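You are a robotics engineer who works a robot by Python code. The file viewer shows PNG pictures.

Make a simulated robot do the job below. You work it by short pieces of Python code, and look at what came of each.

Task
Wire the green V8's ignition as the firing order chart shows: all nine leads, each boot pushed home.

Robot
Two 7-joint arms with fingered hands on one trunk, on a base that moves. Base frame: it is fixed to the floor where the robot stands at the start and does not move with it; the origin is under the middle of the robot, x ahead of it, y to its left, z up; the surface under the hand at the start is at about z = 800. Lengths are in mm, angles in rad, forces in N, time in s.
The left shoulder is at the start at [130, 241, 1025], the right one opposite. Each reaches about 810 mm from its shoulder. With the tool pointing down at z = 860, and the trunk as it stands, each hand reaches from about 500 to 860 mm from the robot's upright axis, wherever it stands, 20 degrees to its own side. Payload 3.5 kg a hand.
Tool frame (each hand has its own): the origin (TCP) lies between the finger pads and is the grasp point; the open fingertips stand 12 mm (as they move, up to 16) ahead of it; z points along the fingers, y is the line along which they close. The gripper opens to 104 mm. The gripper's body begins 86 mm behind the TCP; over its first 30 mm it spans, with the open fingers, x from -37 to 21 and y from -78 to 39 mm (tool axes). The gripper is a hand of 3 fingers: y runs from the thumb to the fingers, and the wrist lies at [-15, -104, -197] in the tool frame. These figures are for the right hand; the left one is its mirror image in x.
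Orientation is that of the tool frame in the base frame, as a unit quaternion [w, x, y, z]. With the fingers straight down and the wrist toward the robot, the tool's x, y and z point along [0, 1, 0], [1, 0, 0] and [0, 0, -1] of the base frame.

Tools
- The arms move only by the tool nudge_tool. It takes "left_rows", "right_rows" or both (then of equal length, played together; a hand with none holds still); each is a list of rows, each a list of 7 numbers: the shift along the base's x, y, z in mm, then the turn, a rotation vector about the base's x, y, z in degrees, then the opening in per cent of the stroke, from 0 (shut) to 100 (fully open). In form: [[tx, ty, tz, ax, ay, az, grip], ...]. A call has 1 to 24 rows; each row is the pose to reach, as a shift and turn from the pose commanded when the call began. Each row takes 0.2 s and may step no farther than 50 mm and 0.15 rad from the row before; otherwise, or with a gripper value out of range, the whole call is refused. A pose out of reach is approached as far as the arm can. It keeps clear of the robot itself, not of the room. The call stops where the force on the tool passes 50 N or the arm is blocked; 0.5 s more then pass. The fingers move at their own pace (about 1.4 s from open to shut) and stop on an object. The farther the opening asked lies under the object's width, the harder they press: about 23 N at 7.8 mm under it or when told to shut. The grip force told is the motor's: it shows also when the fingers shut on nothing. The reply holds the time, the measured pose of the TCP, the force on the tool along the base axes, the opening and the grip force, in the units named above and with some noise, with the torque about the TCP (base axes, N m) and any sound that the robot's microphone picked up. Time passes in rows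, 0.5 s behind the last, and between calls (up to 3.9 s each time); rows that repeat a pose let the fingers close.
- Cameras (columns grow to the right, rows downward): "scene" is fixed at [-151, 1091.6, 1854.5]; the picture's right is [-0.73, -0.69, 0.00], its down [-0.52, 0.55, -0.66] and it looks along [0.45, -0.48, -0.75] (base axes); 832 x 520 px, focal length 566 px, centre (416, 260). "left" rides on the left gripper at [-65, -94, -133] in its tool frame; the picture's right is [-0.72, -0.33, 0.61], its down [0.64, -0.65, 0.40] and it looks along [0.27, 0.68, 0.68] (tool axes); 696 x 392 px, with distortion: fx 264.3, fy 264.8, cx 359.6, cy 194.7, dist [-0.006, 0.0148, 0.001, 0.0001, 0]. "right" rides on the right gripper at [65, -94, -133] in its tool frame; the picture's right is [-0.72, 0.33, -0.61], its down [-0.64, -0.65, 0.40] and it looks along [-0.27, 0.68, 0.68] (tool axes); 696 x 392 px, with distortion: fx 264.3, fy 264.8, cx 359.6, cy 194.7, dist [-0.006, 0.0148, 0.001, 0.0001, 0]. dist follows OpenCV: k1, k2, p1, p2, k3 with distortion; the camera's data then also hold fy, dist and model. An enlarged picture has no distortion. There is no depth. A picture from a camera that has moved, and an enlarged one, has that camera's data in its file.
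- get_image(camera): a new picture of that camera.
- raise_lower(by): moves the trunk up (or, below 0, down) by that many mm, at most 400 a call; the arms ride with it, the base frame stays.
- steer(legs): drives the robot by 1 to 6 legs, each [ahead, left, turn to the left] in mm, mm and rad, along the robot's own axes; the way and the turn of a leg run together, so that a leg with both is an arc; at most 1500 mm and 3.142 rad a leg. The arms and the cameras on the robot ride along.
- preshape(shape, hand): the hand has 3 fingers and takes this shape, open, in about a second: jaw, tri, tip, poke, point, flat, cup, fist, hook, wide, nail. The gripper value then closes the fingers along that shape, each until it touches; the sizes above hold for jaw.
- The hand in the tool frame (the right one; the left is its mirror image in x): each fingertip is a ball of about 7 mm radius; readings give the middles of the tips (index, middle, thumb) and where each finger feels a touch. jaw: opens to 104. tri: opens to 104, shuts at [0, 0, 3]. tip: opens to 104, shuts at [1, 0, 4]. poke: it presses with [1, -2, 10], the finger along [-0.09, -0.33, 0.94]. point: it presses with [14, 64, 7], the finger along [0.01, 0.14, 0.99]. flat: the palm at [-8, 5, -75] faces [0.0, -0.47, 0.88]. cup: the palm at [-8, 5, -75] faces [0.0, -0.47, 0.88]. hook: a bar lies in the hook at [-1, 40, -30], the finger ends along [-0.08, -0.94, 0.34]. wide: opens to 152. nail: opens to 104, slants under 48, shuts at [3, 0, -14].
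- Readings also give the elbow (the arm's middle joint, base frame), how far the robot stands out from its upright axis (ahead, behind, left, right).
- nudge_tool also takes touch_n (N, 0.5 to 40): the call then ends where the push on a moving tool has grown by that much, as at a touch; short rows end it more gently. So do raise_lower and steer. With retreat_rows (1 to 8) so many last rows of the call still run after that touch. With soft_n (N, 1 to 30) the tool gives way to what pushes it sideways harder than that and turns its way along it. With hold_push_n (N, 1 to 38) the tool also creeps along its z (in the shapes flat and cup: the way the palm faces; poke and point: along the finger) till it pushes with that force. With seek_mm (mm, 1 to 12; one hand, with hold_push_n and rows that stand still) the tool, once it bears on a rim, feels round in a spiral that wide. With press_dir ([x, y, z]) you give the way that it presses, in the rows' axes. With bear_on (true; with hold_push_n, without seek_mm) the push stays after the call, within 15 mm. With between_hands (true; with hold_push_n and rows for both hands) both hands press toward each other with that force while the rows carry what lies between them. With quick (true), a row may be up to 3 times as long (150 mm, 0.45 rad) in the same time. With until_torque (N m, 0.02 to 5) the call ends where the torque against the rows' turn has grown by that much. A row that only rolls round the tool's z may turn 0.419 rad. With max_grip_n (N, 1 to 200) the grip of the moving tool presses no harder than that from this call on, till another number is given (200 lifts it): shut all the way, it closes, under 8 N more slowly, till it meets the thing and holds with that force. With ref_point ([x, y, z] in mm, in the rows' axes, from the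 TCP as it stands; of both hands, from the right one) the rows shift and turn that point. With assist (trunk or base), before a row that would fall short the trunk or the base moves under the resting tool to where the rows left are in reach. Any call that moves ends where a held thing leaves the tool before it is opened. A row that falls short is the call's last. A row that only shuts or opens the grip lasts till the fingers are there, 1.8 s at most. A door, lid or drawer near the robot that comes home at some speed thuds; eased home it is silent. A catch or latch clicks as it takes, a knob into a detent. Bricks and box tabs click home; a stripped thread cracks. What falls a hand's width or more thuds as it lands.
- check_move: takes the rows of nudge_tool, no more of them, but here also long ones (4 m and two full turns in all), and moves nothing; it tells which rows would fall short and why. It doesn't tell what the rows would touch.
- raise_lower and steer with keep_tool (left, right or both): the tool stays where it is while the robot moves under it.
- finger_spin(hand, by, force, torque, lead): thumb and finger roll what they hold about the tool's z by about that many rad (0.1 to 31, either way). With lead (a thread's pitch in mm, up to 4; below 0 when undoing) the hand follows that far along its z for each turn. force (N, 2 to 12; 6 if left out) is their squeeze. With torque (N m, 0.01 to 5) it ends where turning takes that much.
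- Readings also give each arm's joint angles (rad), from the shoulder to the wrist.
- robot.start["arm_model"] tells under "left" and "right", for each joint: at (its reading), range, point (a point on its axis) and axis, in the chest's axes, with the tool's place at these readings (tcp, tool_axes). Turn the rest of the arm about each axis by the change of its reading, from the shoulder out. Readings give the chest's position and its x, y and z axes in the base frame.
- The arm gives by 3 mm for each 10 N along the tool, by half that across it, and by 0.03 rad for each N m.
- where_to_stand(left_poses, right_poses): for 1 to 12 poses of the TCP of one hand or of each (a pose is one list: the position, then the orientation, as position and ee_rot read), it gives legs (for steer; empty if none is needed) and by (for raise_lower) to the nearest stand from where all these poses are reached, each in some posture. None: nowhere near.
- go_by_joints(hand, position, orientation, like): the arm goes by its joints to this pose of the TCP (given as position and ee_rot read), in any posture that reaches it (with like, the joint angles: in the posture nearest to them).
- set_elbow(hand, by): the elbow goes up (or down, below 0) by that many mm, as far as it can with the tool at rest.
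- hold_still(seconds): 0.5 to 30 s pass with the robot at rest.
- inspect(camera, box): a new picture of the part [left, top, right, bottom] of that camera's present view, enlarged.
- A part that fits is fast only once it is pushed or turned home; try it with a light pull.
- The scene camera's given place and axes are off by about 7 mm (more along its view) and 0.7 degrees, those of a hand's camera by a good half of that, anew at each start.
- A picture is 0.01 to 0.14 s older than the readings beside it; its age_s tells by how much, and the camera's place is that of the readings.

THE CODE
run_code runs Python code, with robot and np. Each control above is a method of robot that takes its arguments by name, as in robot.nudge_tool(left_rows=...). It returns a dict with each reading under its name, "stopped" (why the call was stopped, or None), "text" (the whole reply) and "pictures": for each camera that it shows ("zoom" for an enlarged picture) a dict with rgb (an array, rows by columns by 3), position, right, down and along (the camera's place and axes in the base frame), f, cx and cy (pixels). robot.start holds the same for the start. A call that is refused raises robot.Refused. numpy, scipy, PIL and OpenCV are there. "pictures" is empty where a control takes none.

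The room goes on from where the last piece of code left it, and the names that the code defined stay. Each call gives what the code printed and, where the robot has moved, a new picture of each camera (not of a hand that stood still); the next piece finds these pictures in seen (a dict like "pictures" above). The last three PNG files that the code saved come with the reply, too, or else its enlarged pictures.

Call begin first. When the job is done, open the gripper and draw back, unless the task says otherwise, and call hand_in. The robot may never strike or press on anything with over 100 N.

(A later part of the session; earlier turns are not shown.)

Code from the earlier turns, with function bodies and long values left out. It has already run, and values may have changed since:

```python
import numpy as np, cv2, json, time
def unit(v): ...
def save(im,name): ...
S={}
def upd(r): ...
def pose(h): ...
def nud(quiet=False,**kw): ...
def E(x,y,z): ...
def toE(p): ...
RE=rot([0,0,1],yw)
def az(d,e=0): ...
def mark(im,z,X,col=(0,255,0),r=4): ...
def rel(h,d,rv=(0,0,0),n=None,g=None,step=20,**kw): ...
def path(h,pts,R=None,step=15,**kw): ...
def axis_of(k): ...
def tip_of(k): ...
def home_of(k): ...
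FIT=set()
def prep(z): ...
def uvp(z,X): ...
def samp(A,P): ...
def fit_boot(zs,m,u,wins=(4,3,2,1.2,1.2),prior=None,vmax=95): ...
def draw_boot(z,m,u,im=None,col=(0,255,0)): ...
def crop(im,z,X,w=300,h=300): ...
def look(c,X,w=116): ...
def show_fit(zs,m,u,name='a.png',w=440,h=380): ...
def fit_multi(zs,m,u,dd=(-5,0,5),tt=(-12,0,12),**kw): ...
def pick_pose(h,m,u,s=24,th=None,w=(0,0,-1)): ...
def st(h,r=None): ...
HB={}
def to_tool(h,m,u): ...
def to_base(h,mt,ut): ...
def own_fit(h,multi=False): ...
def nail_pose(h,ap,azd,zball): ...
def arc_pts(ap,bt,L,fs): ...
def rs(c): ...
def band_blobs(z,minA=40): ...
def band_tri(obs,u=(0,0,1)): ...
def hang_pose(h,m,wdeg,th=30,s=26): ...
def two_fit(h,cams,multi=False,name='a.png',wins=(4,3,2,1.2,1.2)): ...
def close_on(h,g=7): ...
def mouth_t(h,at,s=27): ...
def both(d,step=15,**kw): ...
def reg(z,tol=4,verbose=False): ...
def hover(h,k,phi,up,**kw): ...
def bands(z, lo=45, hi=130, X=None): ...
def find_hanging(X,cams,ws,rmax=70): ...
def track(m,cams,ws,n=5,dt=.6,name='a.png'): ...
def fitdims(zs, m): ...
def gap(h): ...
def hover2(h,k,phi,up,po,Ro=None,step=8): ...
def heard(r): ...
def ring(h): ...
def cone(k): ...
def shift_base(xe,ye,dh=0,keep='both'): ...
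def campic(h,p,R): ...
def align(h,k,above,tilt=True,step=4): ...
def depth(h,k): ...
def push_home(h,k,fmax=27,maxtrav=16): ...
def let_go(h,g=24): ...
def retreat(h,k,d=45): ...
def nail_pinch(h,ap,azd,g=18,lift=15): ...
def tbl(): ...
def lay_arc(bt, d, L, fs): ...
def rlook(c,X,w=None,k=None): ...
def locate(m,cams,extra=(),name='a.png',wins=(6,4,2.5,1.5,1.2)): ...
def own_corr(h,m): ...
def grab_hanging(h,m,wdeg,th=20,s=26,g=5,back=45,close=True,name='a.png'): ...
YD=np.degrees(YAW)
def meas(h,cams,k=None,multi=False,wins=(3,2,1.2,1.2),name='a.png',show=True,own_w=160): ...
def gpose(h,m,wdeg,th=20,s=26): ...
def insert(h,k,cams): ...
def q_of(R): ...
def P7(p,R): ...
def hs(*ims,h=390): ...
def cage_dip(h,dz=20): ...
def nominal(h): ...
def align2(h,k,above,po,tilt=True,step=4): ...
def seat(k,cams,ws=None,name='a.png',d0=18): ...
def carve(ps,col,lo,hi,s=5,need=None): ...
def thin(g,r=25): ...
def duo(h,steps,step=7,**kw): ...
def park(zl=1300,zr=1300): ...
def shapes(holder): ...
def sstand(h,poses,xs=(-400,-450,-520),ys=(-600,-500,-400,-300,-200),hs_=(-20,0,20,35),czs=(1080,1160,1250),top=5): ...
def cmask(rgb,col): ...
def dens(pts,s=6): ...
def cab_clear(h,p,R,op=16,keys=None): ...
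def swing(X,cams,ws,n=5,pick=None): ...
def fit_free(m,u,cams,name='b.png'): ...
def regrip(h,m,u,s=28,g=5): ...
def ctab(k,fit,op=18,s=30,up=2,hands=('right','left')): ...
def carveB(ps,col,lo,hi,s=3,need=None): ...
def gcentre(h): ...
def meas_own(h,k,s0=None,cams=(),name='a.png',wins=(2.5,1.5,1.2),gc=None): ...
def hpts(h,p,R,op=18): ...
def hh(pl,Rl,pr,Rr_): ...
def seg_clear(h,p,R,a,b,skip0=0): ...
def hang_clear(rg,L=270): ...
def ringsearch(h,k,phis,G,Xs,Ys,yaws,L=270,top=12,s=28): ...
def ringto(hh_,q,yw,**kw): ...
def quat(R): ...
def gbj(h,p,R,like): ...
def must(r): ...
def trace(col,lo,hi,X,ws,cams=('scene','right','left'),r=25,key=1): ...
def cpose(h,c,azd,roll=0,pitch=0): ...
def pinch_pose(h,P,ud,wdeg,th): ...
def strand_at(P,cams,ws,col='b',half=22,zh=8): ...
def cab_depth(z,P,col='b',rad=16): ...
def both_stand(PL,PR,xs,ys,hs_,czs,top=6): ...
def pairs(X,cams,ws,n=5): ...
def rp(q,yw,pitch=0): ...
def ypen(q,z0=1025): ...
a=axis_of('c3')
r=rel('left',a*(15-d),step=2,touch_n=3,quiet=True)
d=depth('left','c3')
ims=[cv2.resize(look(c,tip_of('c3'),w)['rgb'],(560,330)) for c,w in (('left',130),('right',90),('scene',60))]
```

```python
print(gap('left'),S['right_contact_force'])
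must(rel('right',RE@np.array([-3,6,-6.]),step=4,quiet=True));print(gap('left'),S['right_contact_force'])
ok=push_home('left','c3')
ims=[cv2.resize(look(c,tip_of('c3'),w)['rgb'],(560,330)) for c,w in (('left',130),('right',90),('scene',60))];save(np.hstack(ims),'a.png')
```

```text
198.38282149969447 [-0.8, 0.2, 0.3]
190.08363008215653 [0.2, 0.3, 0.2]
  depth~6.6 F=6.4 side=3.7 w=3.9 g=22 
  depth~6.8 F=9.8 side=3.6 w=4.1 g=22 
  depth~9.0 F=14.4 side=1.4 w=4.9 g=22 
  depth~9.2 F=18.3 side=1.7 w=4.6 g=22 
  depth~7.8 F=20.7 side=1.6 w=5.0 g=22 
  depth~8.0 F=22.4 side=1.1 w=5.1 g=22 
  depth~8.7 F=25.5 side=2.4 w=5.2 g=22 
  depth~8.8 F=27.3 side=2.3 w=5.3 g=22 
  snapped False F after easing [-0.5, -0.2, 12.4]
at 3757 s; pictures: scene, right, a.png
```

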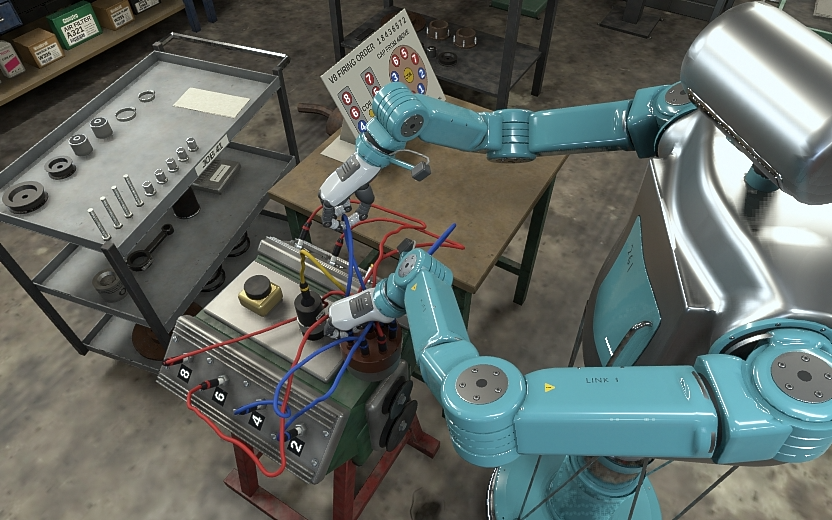

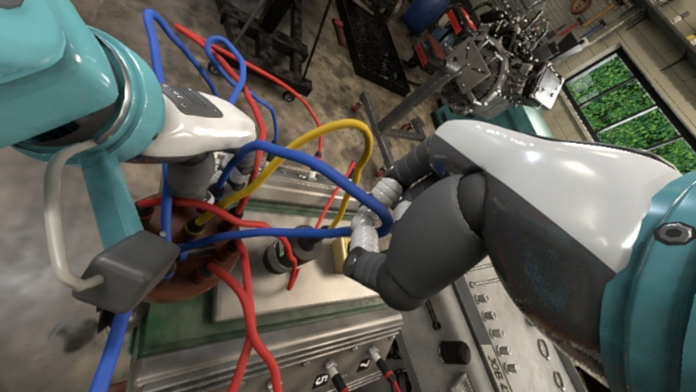

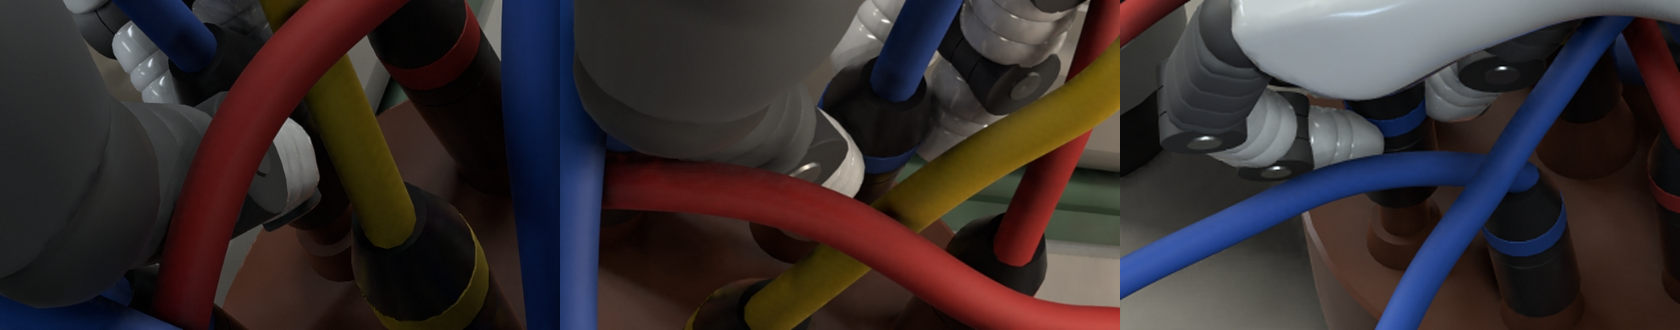

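```python
for i in range(4):
    F=np.array(S['left_contact_force'])
    if F[2]<2.5: break
    nud(quiet=True,left_rows=[[0,0,float(F[2]*.35*t),0,0,0,0] for t in (.5,1,1)]);print(S['left_contact_force'],depth('left','c3'))
r=upd(robot.hold_still(seconds=.5));st('left',r);print(S['left_grip_width'],S['left_grip_force'])
zs=meas('left',('left','right','scene'),'c3',multi=True)
z=look('scene',tip_of('c3'),45);mark(z['rgb'],z,tip_of('c3'),(0,255,255),3);save(hs(z['rgb'],look('left',tip_of('c3')-[0,0,10],80)['rgb'],h=450),'b.png')
```

```text
[-0.5, 1.3, 7.2] 8.240112672358237
[0.0, 0.5, 4.6] 7.94714075452282
[-0.4, -1.1, 2.2] 7.848433832736873
 tips [[-9.3, 10.4, 4.6], [6.6, 12.1, 5.0], [-0.7, -10.1, 2.8]] touch [[-7.5, 8.0, 3.4], [3.2, 9.1, 8.6], [-0.8, -5.7, 3.3]]
4.8 22.4
 in hand: mouth [ 1.4 -7.4 27.9] s26 [-1.6  1.1  3.5] a [0.12, -0.33, 0.94] [(28, 39), (33, 46), (26, 46)] [None, None, None] w 4.8 g 22.4
 to c3 : above tip -3.5 lateral(E) [-5. -9.  0.] tilt 16.6
at 3764 s; pictures: scene, a.png, b.png
```

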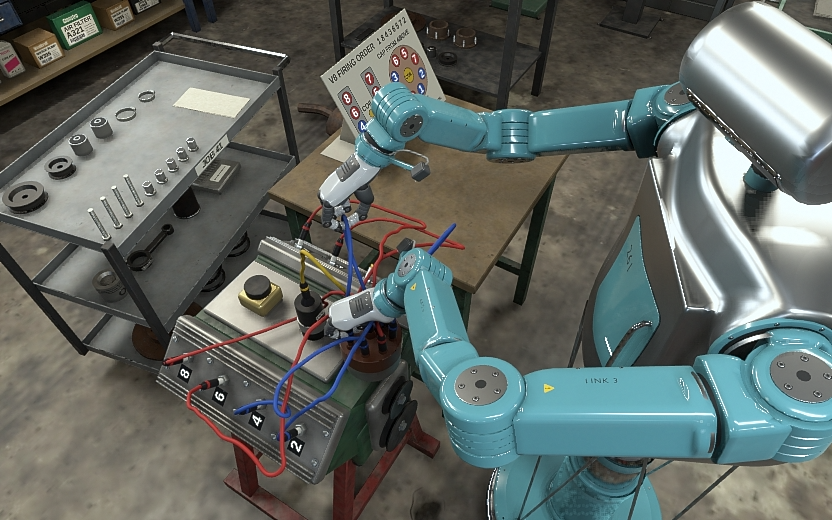

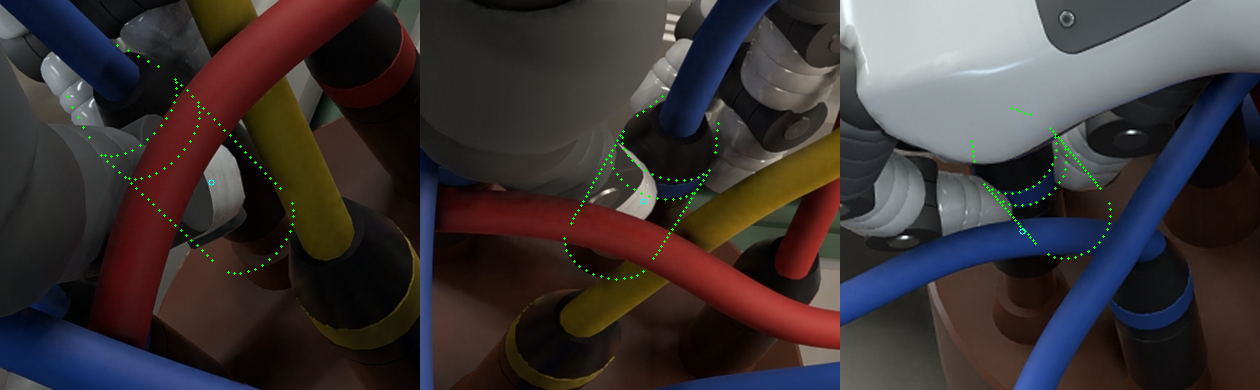

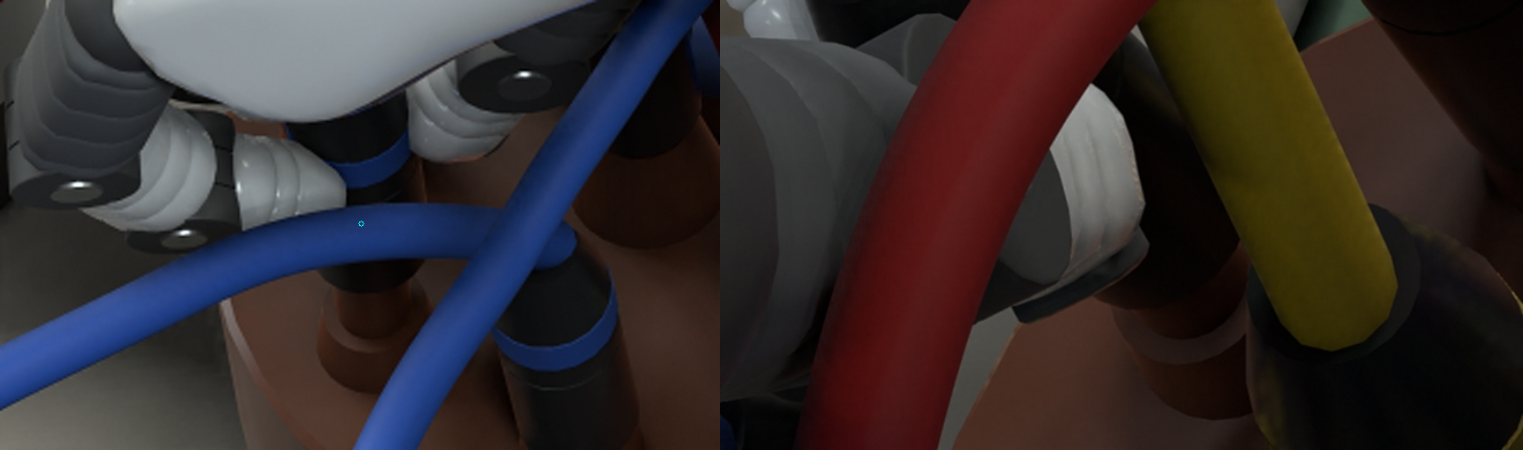

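```python
HB['left']=(np.array([7.3,1.2,31.5]),-unit(np.array([.22,-.06,.97])))
m,u=to_base('left',*HB['left']);print(toE(m).round(1),(u@RE).round(2))
ims=[]
for c,w in (('left',170),('right',120),('scene',70)):
    z=look(c,E(14,28,985),w);im=z['rgb'].copy();zz=dict(z)
    for k in ('cC','c4','c6'):
        zz['rgb']=im;im=draw_boot(zz,home_of(k),-axis_of(k))
    zz['rgb']=im;im=draw_boot(zz,m,u);mark(im,z,tip_of('c3'),(0,255,255),3)
    ims.append(im)
save(hs(ims[0],ims[1],h=450),'a.png');save(ims[2],'b.png')
```

```text
[ 13.8  40.7 966.4] [-0. -0.  1.]
at 3767 s; pictures: a.png, b.png
```

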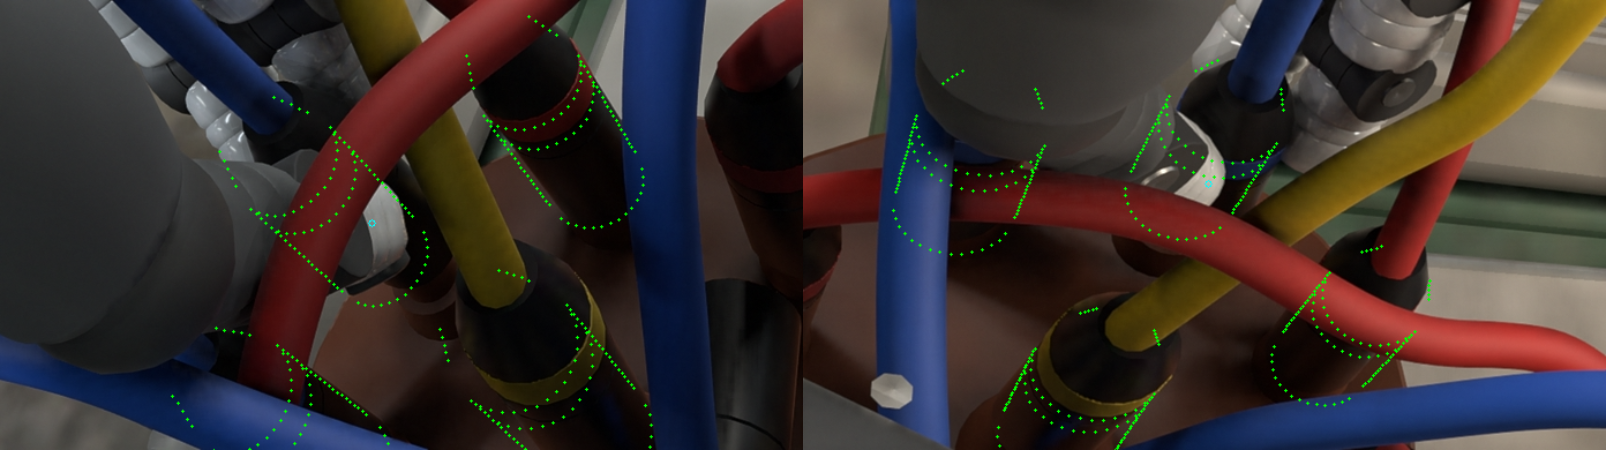

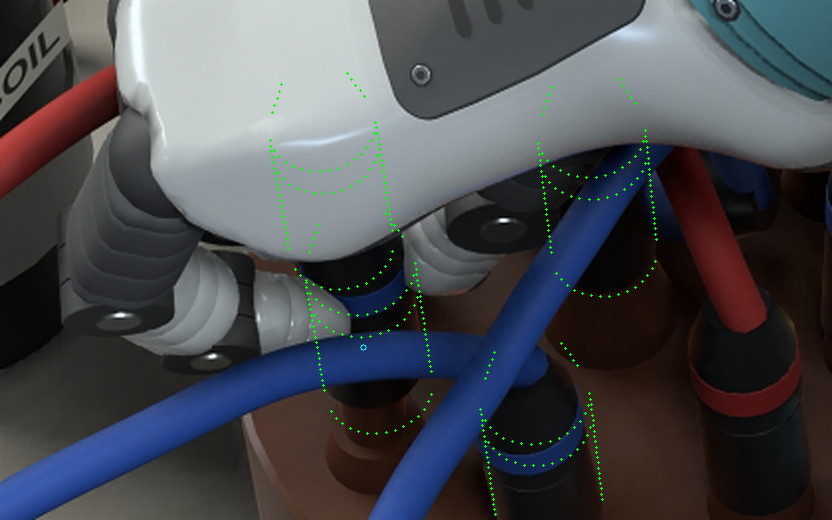

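```python
m,u=to_base('left',*HB['left']);d=tip_of('c3')-m;d[2]=1.0
print((d@RE).round(1))
r=rel('left',d,n=3,quiet=True);r=upd(robot.hold_still(seconds=.5));st('left',r);print(S['left_contact_force'],S['left_grip_width'],S['left_grip_force'])
m,u=to_base('left',*HB['left']);print(toE(m).round(1))
def chkview(k,X,cw,others=(),name='a.png'):
    ims=[];zs=[]
    for c,w in cw:
        z=look(c,X,w);im=z['rgb'].copy();zs.append(z)
        for t in np.arange(-50,22,3.): mark(im,z,tip_of(k)+axis_of(k)*t,(0,255,255),1)
        for k2 in others:
            for t in np.arange(-30,22,3.): mark(im,z,tip_of(k2)+axis_of(k2)*t,(255,0,255),1)
        ims.append(im)
    return ims,zs
ims,zs=chkview('c3',E(14,34,985),(('left',150),('right',100),('scene',55)),('cC','c6','c4'))
save(hs(ims[0],ims[1],h=450),'a.png');save(ims[2],'b.png')
```

```text
[ 2.7 -0.9  1. ]
 tips [[-9.3, 10.4, 4.6], [6.6, 12.1, 5.0], [-0.7, -10.1, 2.8]] touch [[-6.7, 7.3, 3.8], [4.3, 8.9, 7.3], [-1.1, -6.9, 2.5]]
[-1.3, 0.8, 1.1] 4.7 22.0
[ 16.6  40.3 967.6]
at 3771 s; pictures: scene, a.png, b.png
```

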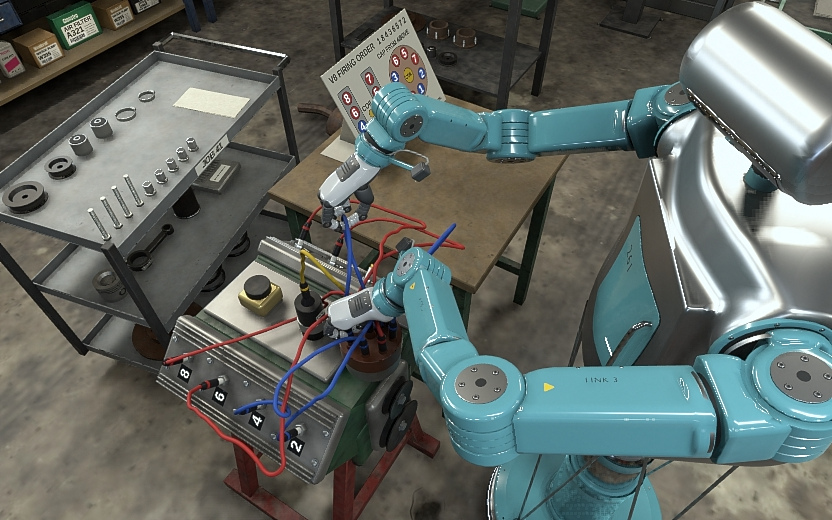

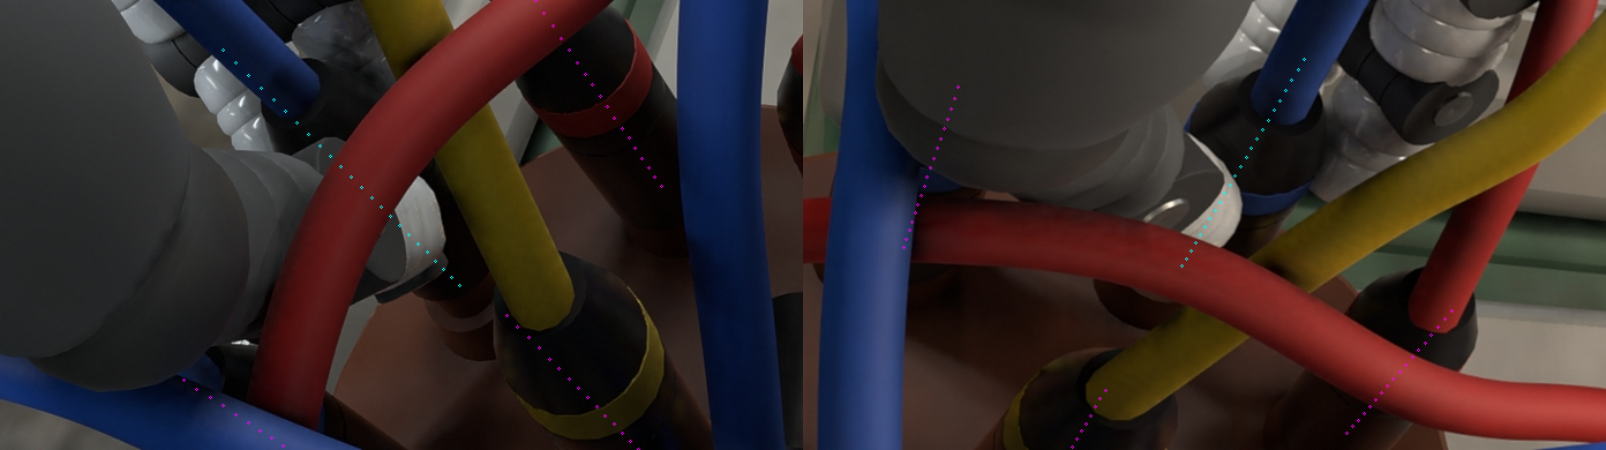

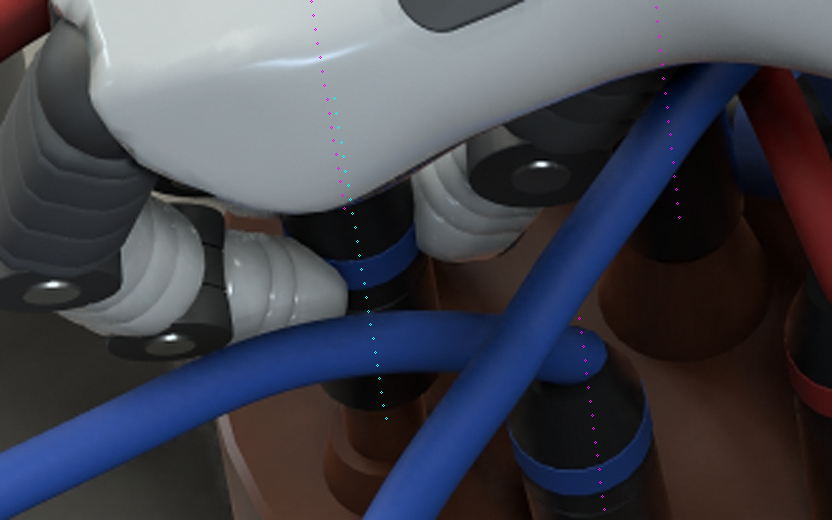

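```python
def push_straight(h,k,fmax=26,maxtrav=17,n=12):
    a=axis_of(k);p0=pose(h)[0];d0=depth(h,k);snapped=False
    for i in range(n):
        F=np.array(S[h+'_contact_force']);stp=3. if -F@a<11 else 2.
        e=p0-pose(h)[0];e=e-a*(e@a);e*=min(1,.8/(np.linalg.norm(e)+1e-9))*.6
        r=nud(quiet=True,**{h+'_rows':[[*map(float,e+a*stp*t),0,0,0,0] for t in (.5,1,1)]})
        F=np.array(S[h+'_contact_force']);tr=(pose(h)[0]-p0)@a;hd=heard(r)
        print('  depth~%.1f F=%.1f side=%s w=%.1f g=%.0f'%(d0+tr,-F@a,((F-a*(F@a))@RE).round(1),S[h+'_grip_width'],S[h+'_grip_force']),((pose(h)[0]-p0)@RE).round(1),S[h+'_wrist_torque'],hd or '')
        if any('snap' in x for x in hd): snapped=True
        if r['stopped'] or -F@a>fmax or tr>maxtrav or (snapped and -F@a>14): break
    st(h,r)
    return snapped
def ease(h,k,lim=2.5):
    a=axis_of(k)
    for i in range(5):
        f=-np.array(S[h+'_contact_force'])@a
        if f<lim: break
        nud(quiet=True,**{h+'_rows':[[*map(float,-a*f*.4*t),0,0,0,0] for t in (.5,1,1)]})
    print('eased',S[h+'_contact_force'],'depth~%.1f'%depth(h,k))
ok=push_straight('left','c3',fmax=22)
ims,zs=chkview('c3',E(14,34,985),(('left',150),('right',100),('scene',55)),('cC','c6','c4'))
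save(hs(ims[0],ims[1],h=450),'a.png');save(ims[2],'b.png')
ease('left','c3')
```

```text
depth~7.4 F=4.2 side=[-2.8  0.9  0. ] w=4.7 g=22 [ 1.   0.1 -0.8] [0.06, 0.11, 0.04] 
  depth~7.6 F=10.0 side=[-2.9  1.5  0. ] w=4.6 g=22 [ 1.   0.1 -1. ] [0.07, 0.09, 0.03] 
  depth~7.9 F=14.1 side=[-2.4  0.8  0. ] w=4.7 g=22 [ 1.3  0.1 -1.3] [0.07, 0.07, 0.02] 
  depth~8.4 F=16.1 side=[-2.6  1.5  0. ] w=4.7 g=22 [-0.1 -0.1 -1.8] [0.07, 0.06, 0.03] 
  depth~8.7 F=19.6 side=[-3.3  0.7  0. ] w=4.8 g=22 [ 0.2 -0.2 -2.1] [0.1, 0.06, -0.01] 
  depth~9.3 F=22.2 side=[-2.6  0.5  0. ] w=4.8 g=22 [ 0.8  0.  -2.7] [0.09, 0.08, -0.01] 
 tips [[-9.3, 10.4, 4.6], [6.6, 12.1, 3.9], [-0.7, -10.1, 2.8]] touch [[-7.4, 7.6, 2.8], [3.5, 8.9, 9.2], [-0.8, -5.6, 2.5]]
eased [-0.9, 0.8, 1.1] depth~9.2
at 3780 s; pictures: scene, a.png, b.png
```

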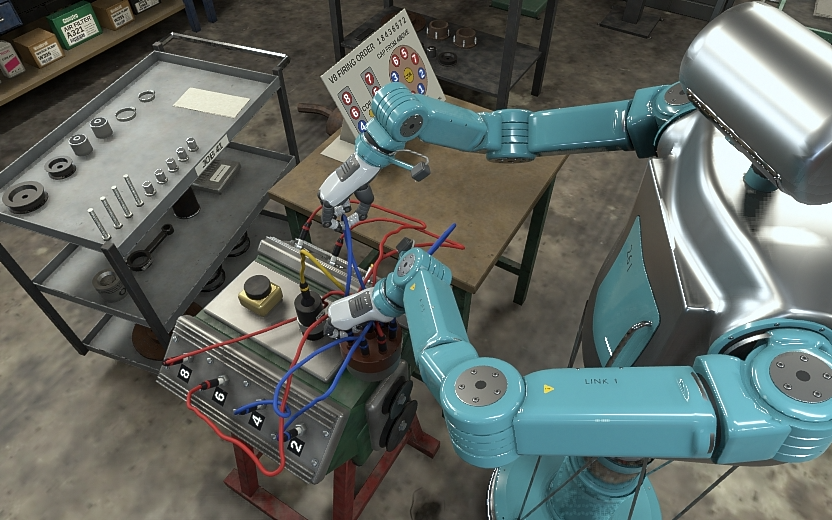

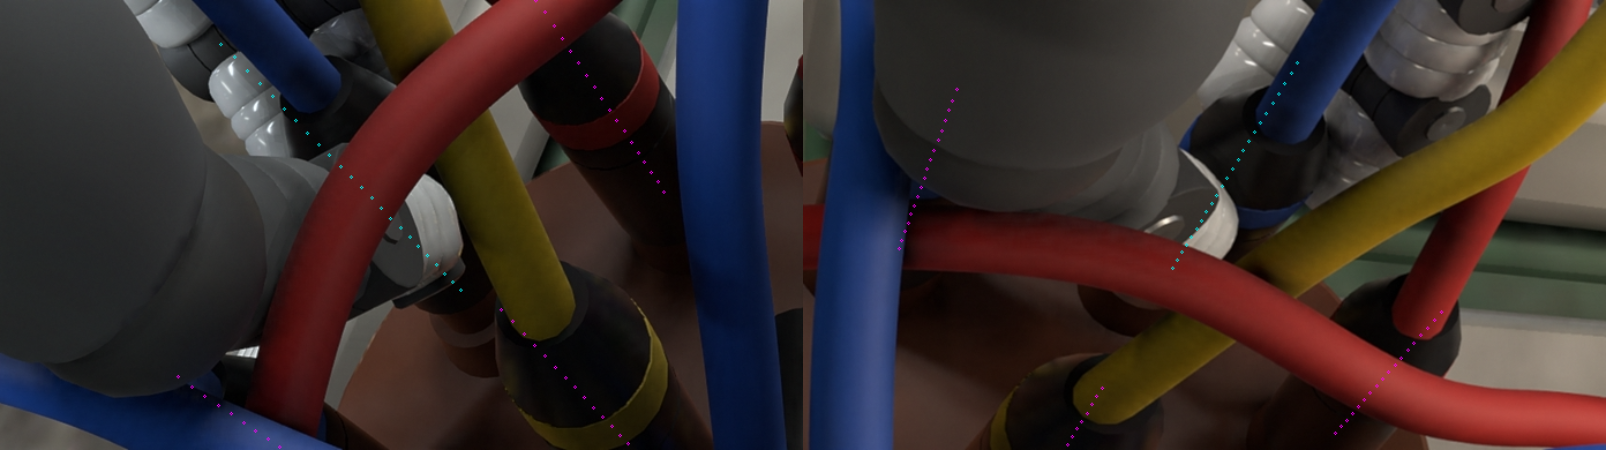

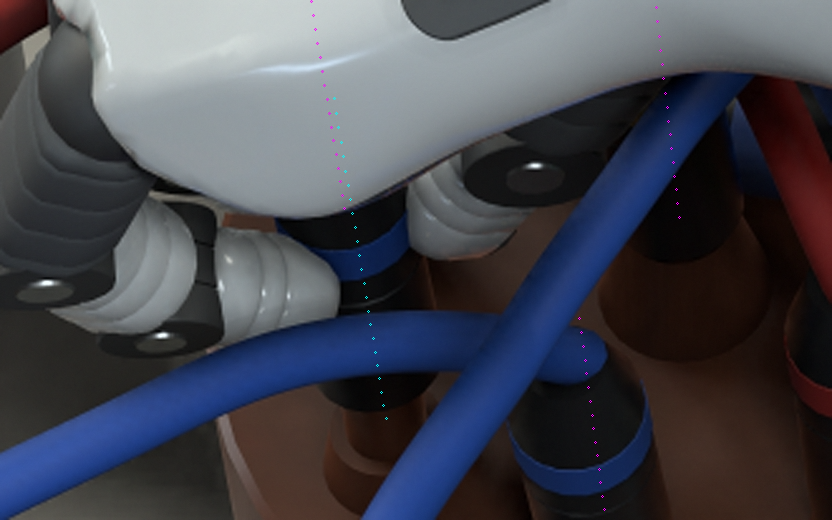

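```python
m,u=to_base('left',*HB['left']);print(toE(m).round(1))
rel('left',[0,0,2.5],n=2,quiet=True);print(S['left_contact_force'])
ims0,_=chkview('c3',E(14,34,975),(('left',110),('scene',45)))
m,u=to_base('left',*HB['left']);d=E(13.8,42.3,0)-m;d[2]=0
r=rel('left',d,n=3,quiet=True);r=upd(robot.hold_still(seconds=.5));st('left',r);print(S['left_contact_force'],S['left_grip_width'],S['left_grip_force'])
m,u=to_base('left',*HB['left']);print(toE(m).round(1))
ims,zs=chkview('c3',E(14,34,975),(('left',110),('scene',45)))
save(hs(*ims0,h=450),'a.png');save(hs(*ims,h=450),'b.png')
```

```text
[ 16.6  40.2 965. ]
[-1.4, 0.8, -1.3]
 tips [[-9.3, 10.4, 4.6], [7.1, 12.3, 5.2], [0.7, -10.6, 2.8]] touch [[-6.2, 7.9, 3.9], [4.8, 8.8, 5.9], [-1.0, -4.9, 3.1]]
[0.7, -0.6, 0.9] 4.5 22.0
[ 11.1  42.  967.9]
at 3785 s; pictures: scene, left, a.png, b.png
```

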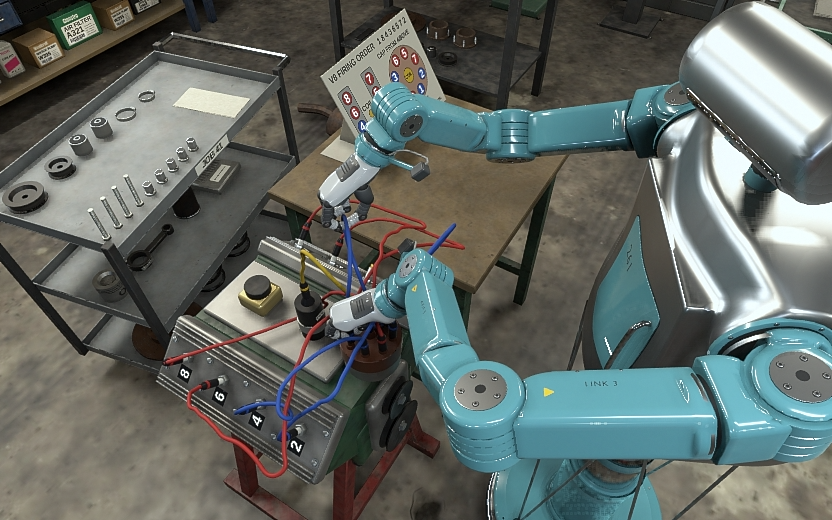

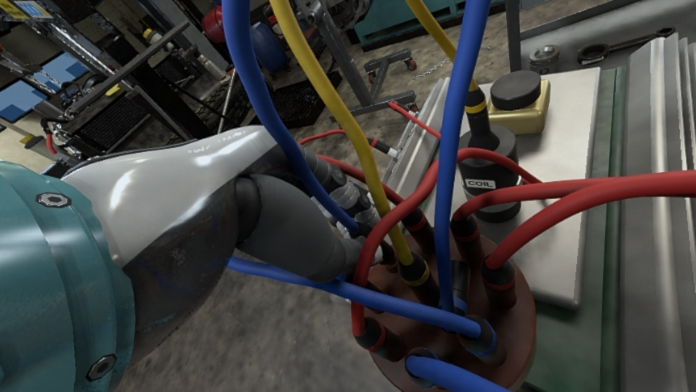

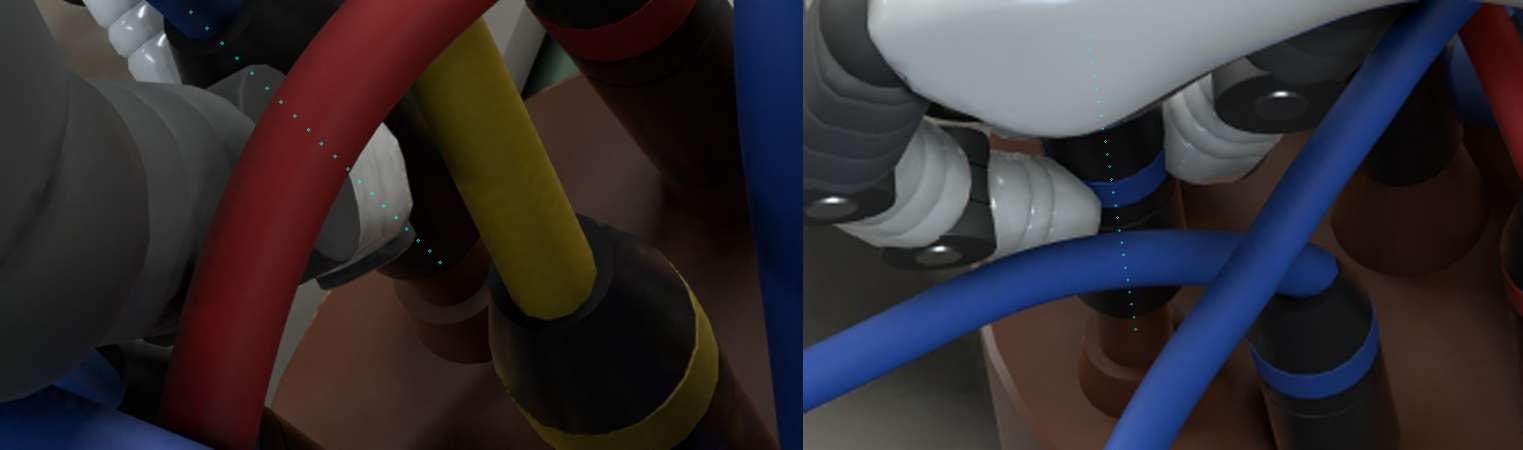

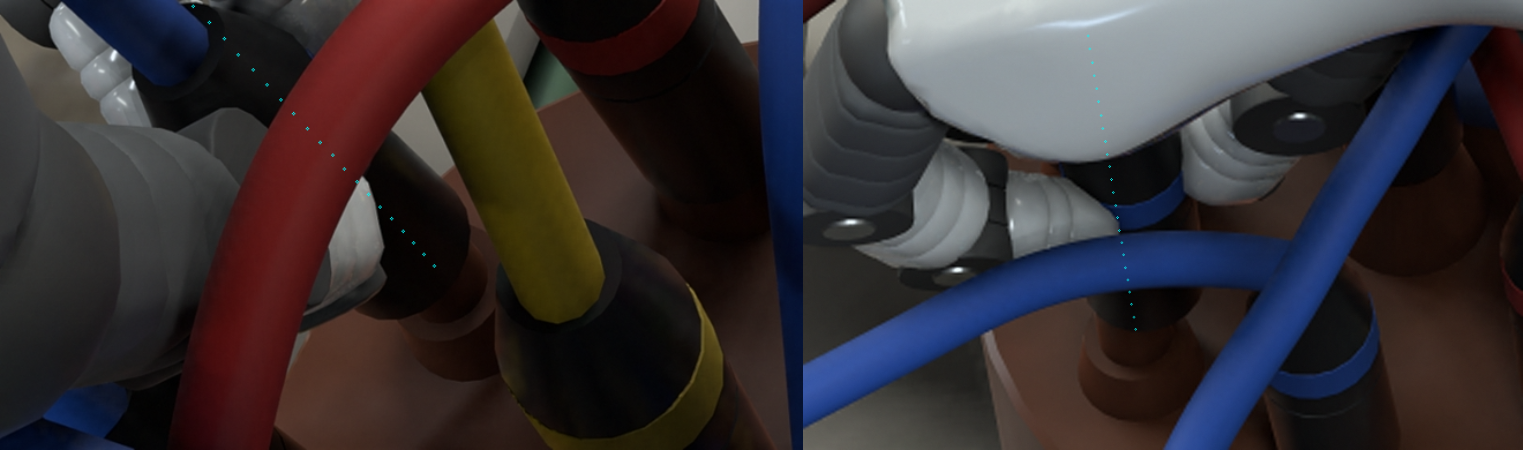

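```python
zs=[look('left',E(14,38,980),130),look('right',E(14,38,985),90),look('scene',E(14,38,978),50)]
res=[]
for m0,u0 in ((E(16,40.5,968),RE@np.array([-.12,.08,1])),(E(15,41,969),RE@np.array([-.08,.03,1])),(E(17,40,967),RE@np.array([-.16,.08,1]))):
    for idx in ((0,2),(1,2),(0,1,2)):
        m2,u2,info=fit_boot([zs[i] for i in idx],m0,unit(u0),wins=(1.5,1.2,1.0));print(idx,toE(m2).round(1),(u2@RE).round(2),info);res.append((idx,m2,u2))
idx,m2,u2=res[0]
ims=[]
for z in zs:
    im=draw_boot(z,m2,u2)
    for t in np.arange(-50,22,3.): mark(im,z,tip_of('c3')+axis_of('c3')*t,(0,255,255),1)
    ims.append(crop(im,z,m2+u2*12,480,390))
save(np.hstack(ims),'a.png')
```

```text
(0, 2) [ 14.7  37.6 966.6] [-0.1  0.2  1. ] [(26, 37), (21, 34)]
(1, 2) [ 15.1  40.1 968.9] [-0.1  0.1  1. ] [(26, 37), (24, 30)]
(0, 1, 2) [ 15.3  39.4 967.6] [-0.1  0.1  1. ] [(16, 23), (25, 37), (19, 31)]
(0, 2) [ 15.3  41.3 970.3] [-0.1 -0.   1. ] [(17, 24), (33, 43)]
(1, 2) [ 13.4  43.3 970.7] [-0.1 -0.1  1. ] [(51, 64), (18, 35)]
(0, 1, 2) [ 13.   42.  970.3] [-0.1 -0.1  1. ] [(16, 26), (47, 65), (23, 36)]
(0, 2) [ 16.   40.6 967.8] [-0.2  0.1  1. ] [(17, 22), (22, 30)]
(1, 2) [ 14.2  40.9 965.3] [-0.1  0.   1. ] [(46, 57), (18, 31)]
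(0, 1, 2) [ 15.4  39.6 965.5] [-0.1  0.1  1. ] [(17, 28), (38, 48), (17, 28)]
at 3788 s; pictures: a.png
```

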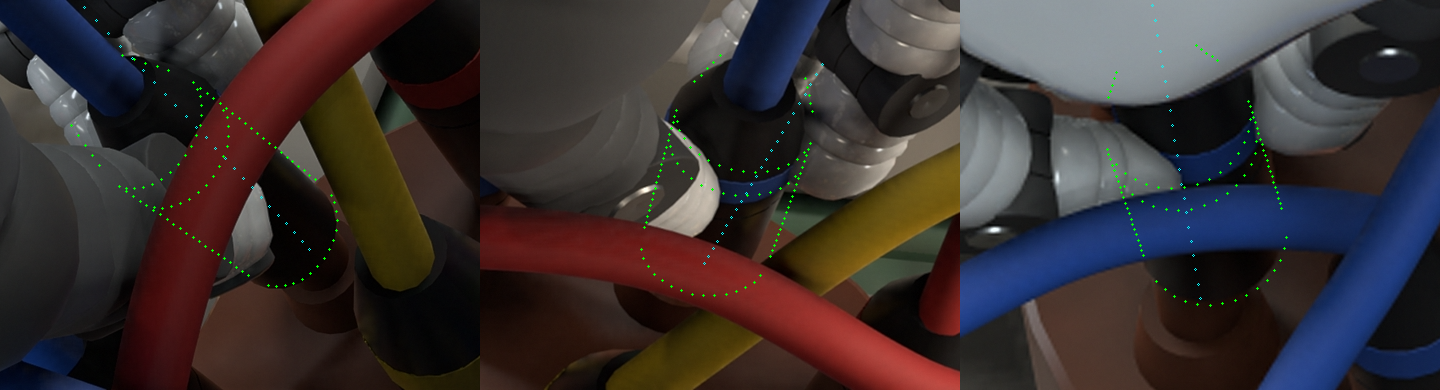

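```python
m2=E(16,39.8,967.5);u2=unit(RE@np.array([-.095,.045,1]))
HB['left']=to_tool('left',m2,u2);print(HB['left'])
align('left','c3',-6.5,step=1.5)
r=upd(robot.hold_still(seconds=.5));m,u=to_base('left',*HB['left']);print(toE(m).round(1),(u@RE).round(3),S['left_contact_force'])
ims,zs=chkview('c3',E(14,34,975),(('left',110),('scene',45),('right',100)))
save(hs(*ims[:2],h=450),'a.png');save(ims[2],'b.png')
```

```text
(array([ 2.4,  2.8, 33.1]), array([-0.1,  0. , -1. ]))
[ 17.1  38.9 968.9] [-0.  0.  1.] [-0.4, 1.1, 0.0]
at 3792 s; pictures: scene, left, a.png, b.png
```

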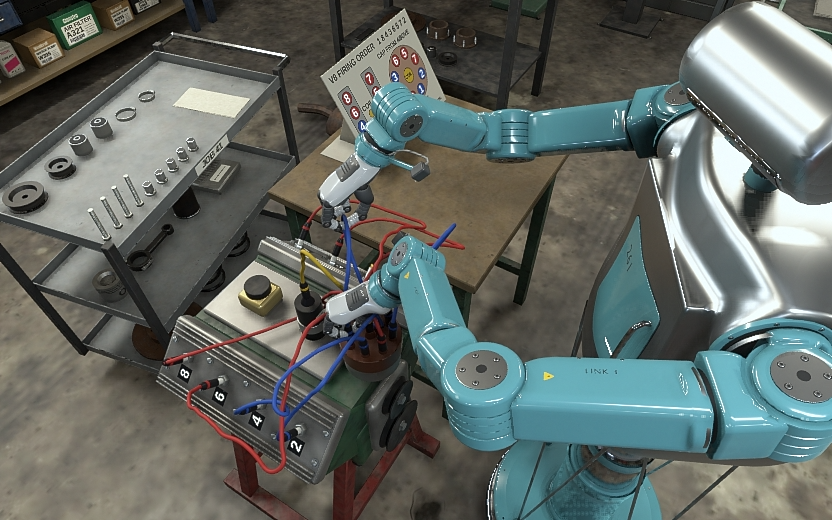

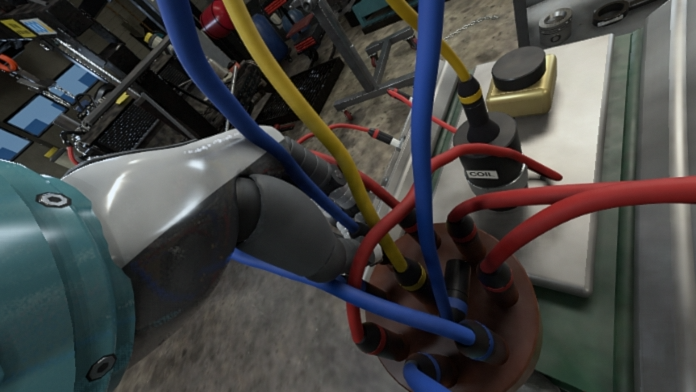

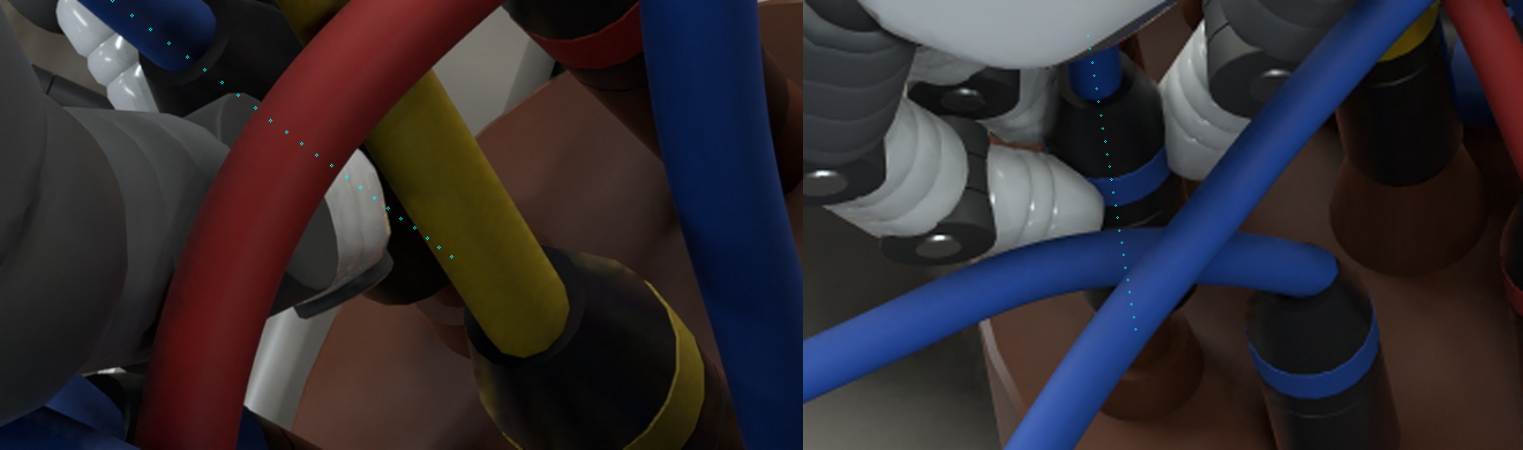

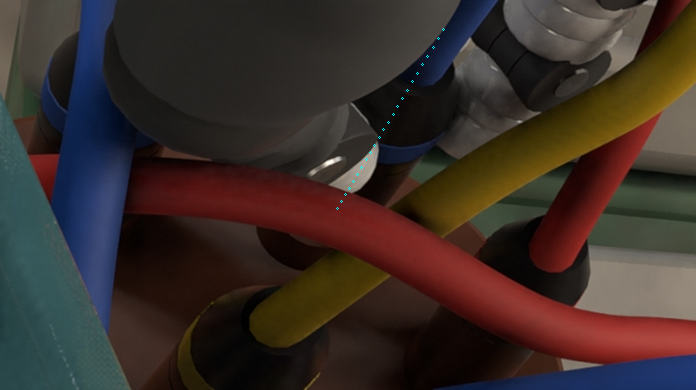

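```python
ok=push_straight('left','c3',fmax=23)
ims,zs=chkview('c3',E(14,34,975),(('left',110),('scene',45),('right',100)))
save(hs(*ims[:2],h=450),'a.png');save(ims[2],'b.png')
ease('left','c3')
```

```text
depth~8.2 F=0.4 side=[-0.8  0.3  0. ] w=4.5 g=22 [ 1.  -0.1 -2.9] [-0.02, 0.0, 0.03] 
  depth~10.3 F=2.6 side=[1.4 1.  0. ] w=4.6 g=22 [ 1.2  2.7 -5. ] [0.06, -0.06, 0.04] 
  depth~10.8 F=5.2 side=[0.7 1.  0. ] w=4.6 g=23 [ 1.   0.9 -5.5] [0.05, -0.03, 0.04] 
  depth~14.2 F=6.6 side=[1.2 1.2 0. ] w=4.6 g=22 [ 1.2  1.1 -8.9] [0.1, -0.01, 0.02] 
  depth~15.3 F=10.5 side=[0.6 2.3 0. ] w=4.6 g=22 [  1.5   1.3 -10. ] [0.04, -0.03, 0.01] 
  depth~14.8 F=14.3 side=[0.9 3.3 0. ] w=4.6 g=22 [ 0.2 -0.1 -9.5] [0.09, -0.03, 0.03] 
  depth~16.2 F=15.4 side=[1.6 2.5 0. ] w=4.7 g=22 [  1.2   2.7 -10.9] [0.08, -0.08, -0.03] 
  depth~20.5 F=11.7 side=[1.1 2.5 0. ] w=4.7 g=22 [ -0.1   2.5 -15.2] [0.07, -0.01, 0.04] ['heard: snap']
  depth~20.7 F=15.4 side=[0.2 3.6 0. ] w=4.7 g=22 [ -0.3   2.4 -15.4] [0.1, -0.05, 0.02] 
 tips [[-9.3, 10.4, 4.6], [6.5, 12.2, 4.3], [0.7, -10.6, 2.8]] touch [[-7.6, 7.8, 4.2], [3.1, 8.5, 7.9], [-0.2, -5.6, 3.0]]
eased [0.8, 4.1, 0.3] depth~19.2
at 3804 s; pictures: scene, left, a.png, b.png
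```

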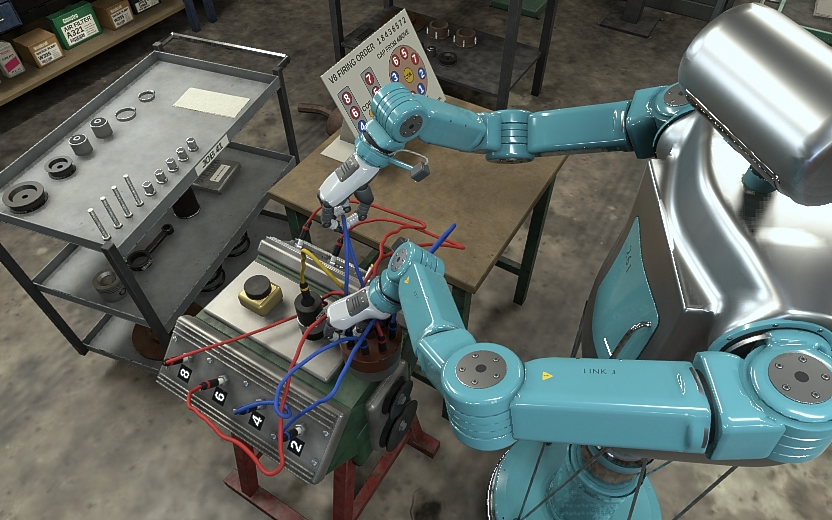

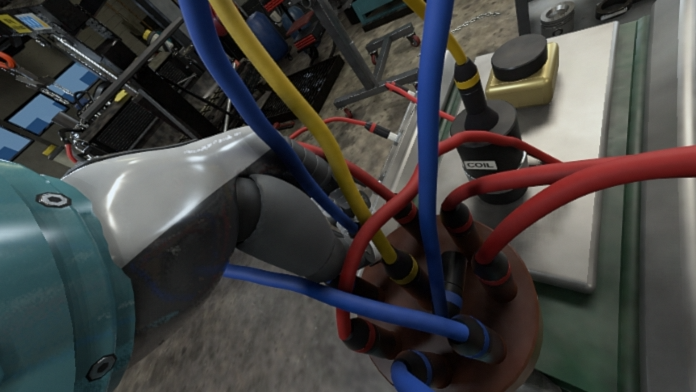

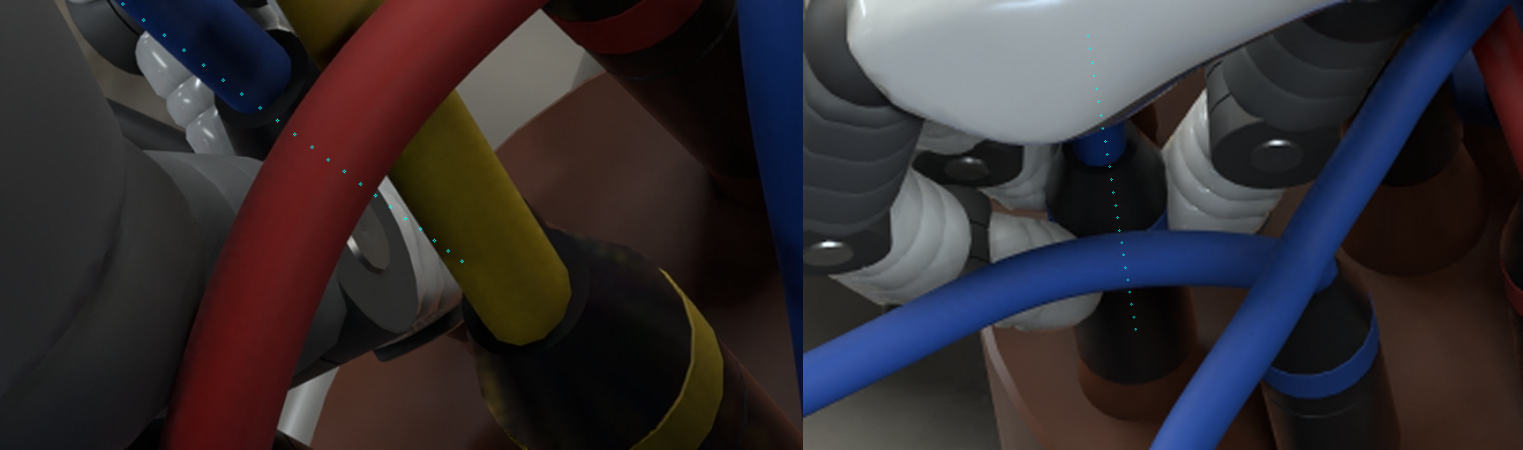

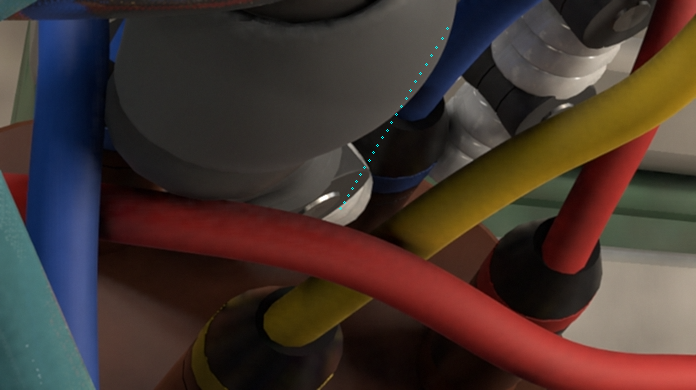

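```python
let_go('left',20);FIT.add('c3');r=upd(robot.hold_still(seconds=.5));st('left',r);print(S['left_contact_force'],S['left_grip_width'])
p,R=pose('left');w=az(YD-31)
pts=[p+[0,0,25]-w*2,p+[0,0,60]-w*10,p+[0,0,95]-w*35,p+[0,0,120]-w*75]
for q in pts: print(round(hh(q,R,*pose('right'))),[(k,cab_clear('left',q,R,20,[k])[0]) for k in '12468y'])
r=path('left',pts[:2],step=5,quiet=True,touch_n=5);print(r['stopped'],S['left_contact_force'],toE(pose('left')[0]).round())
```

```text
tips [[-9.0, 18.2, 5.0], [7.5, 18.4, 4.4], [-0.3, -18.5, 3.4]] touch None
[0.3, 0.5, 0.4] 19.4
36 [('1', 40), ('2', -1), ('4', 13), ('6', -10), ('8', -2), ('y', 11)]
34 [('1', 56), ('2', 5), ('4', 15), ('6', 5), ('8', 14), ('y', 22)]
7 [('1', 79), ('2', 8), ('4', 35), ('6', 38), ('8', 48), ('y', 49)]
20 [('1', 113), ('2', 21), ('4', 65), ('6', 76), ('8', 91), ('y', 89)]
None [-0.2, 0.5, 0.1] [   4.   42. 1047.]
at 3812 s; pictures: scene, left
```

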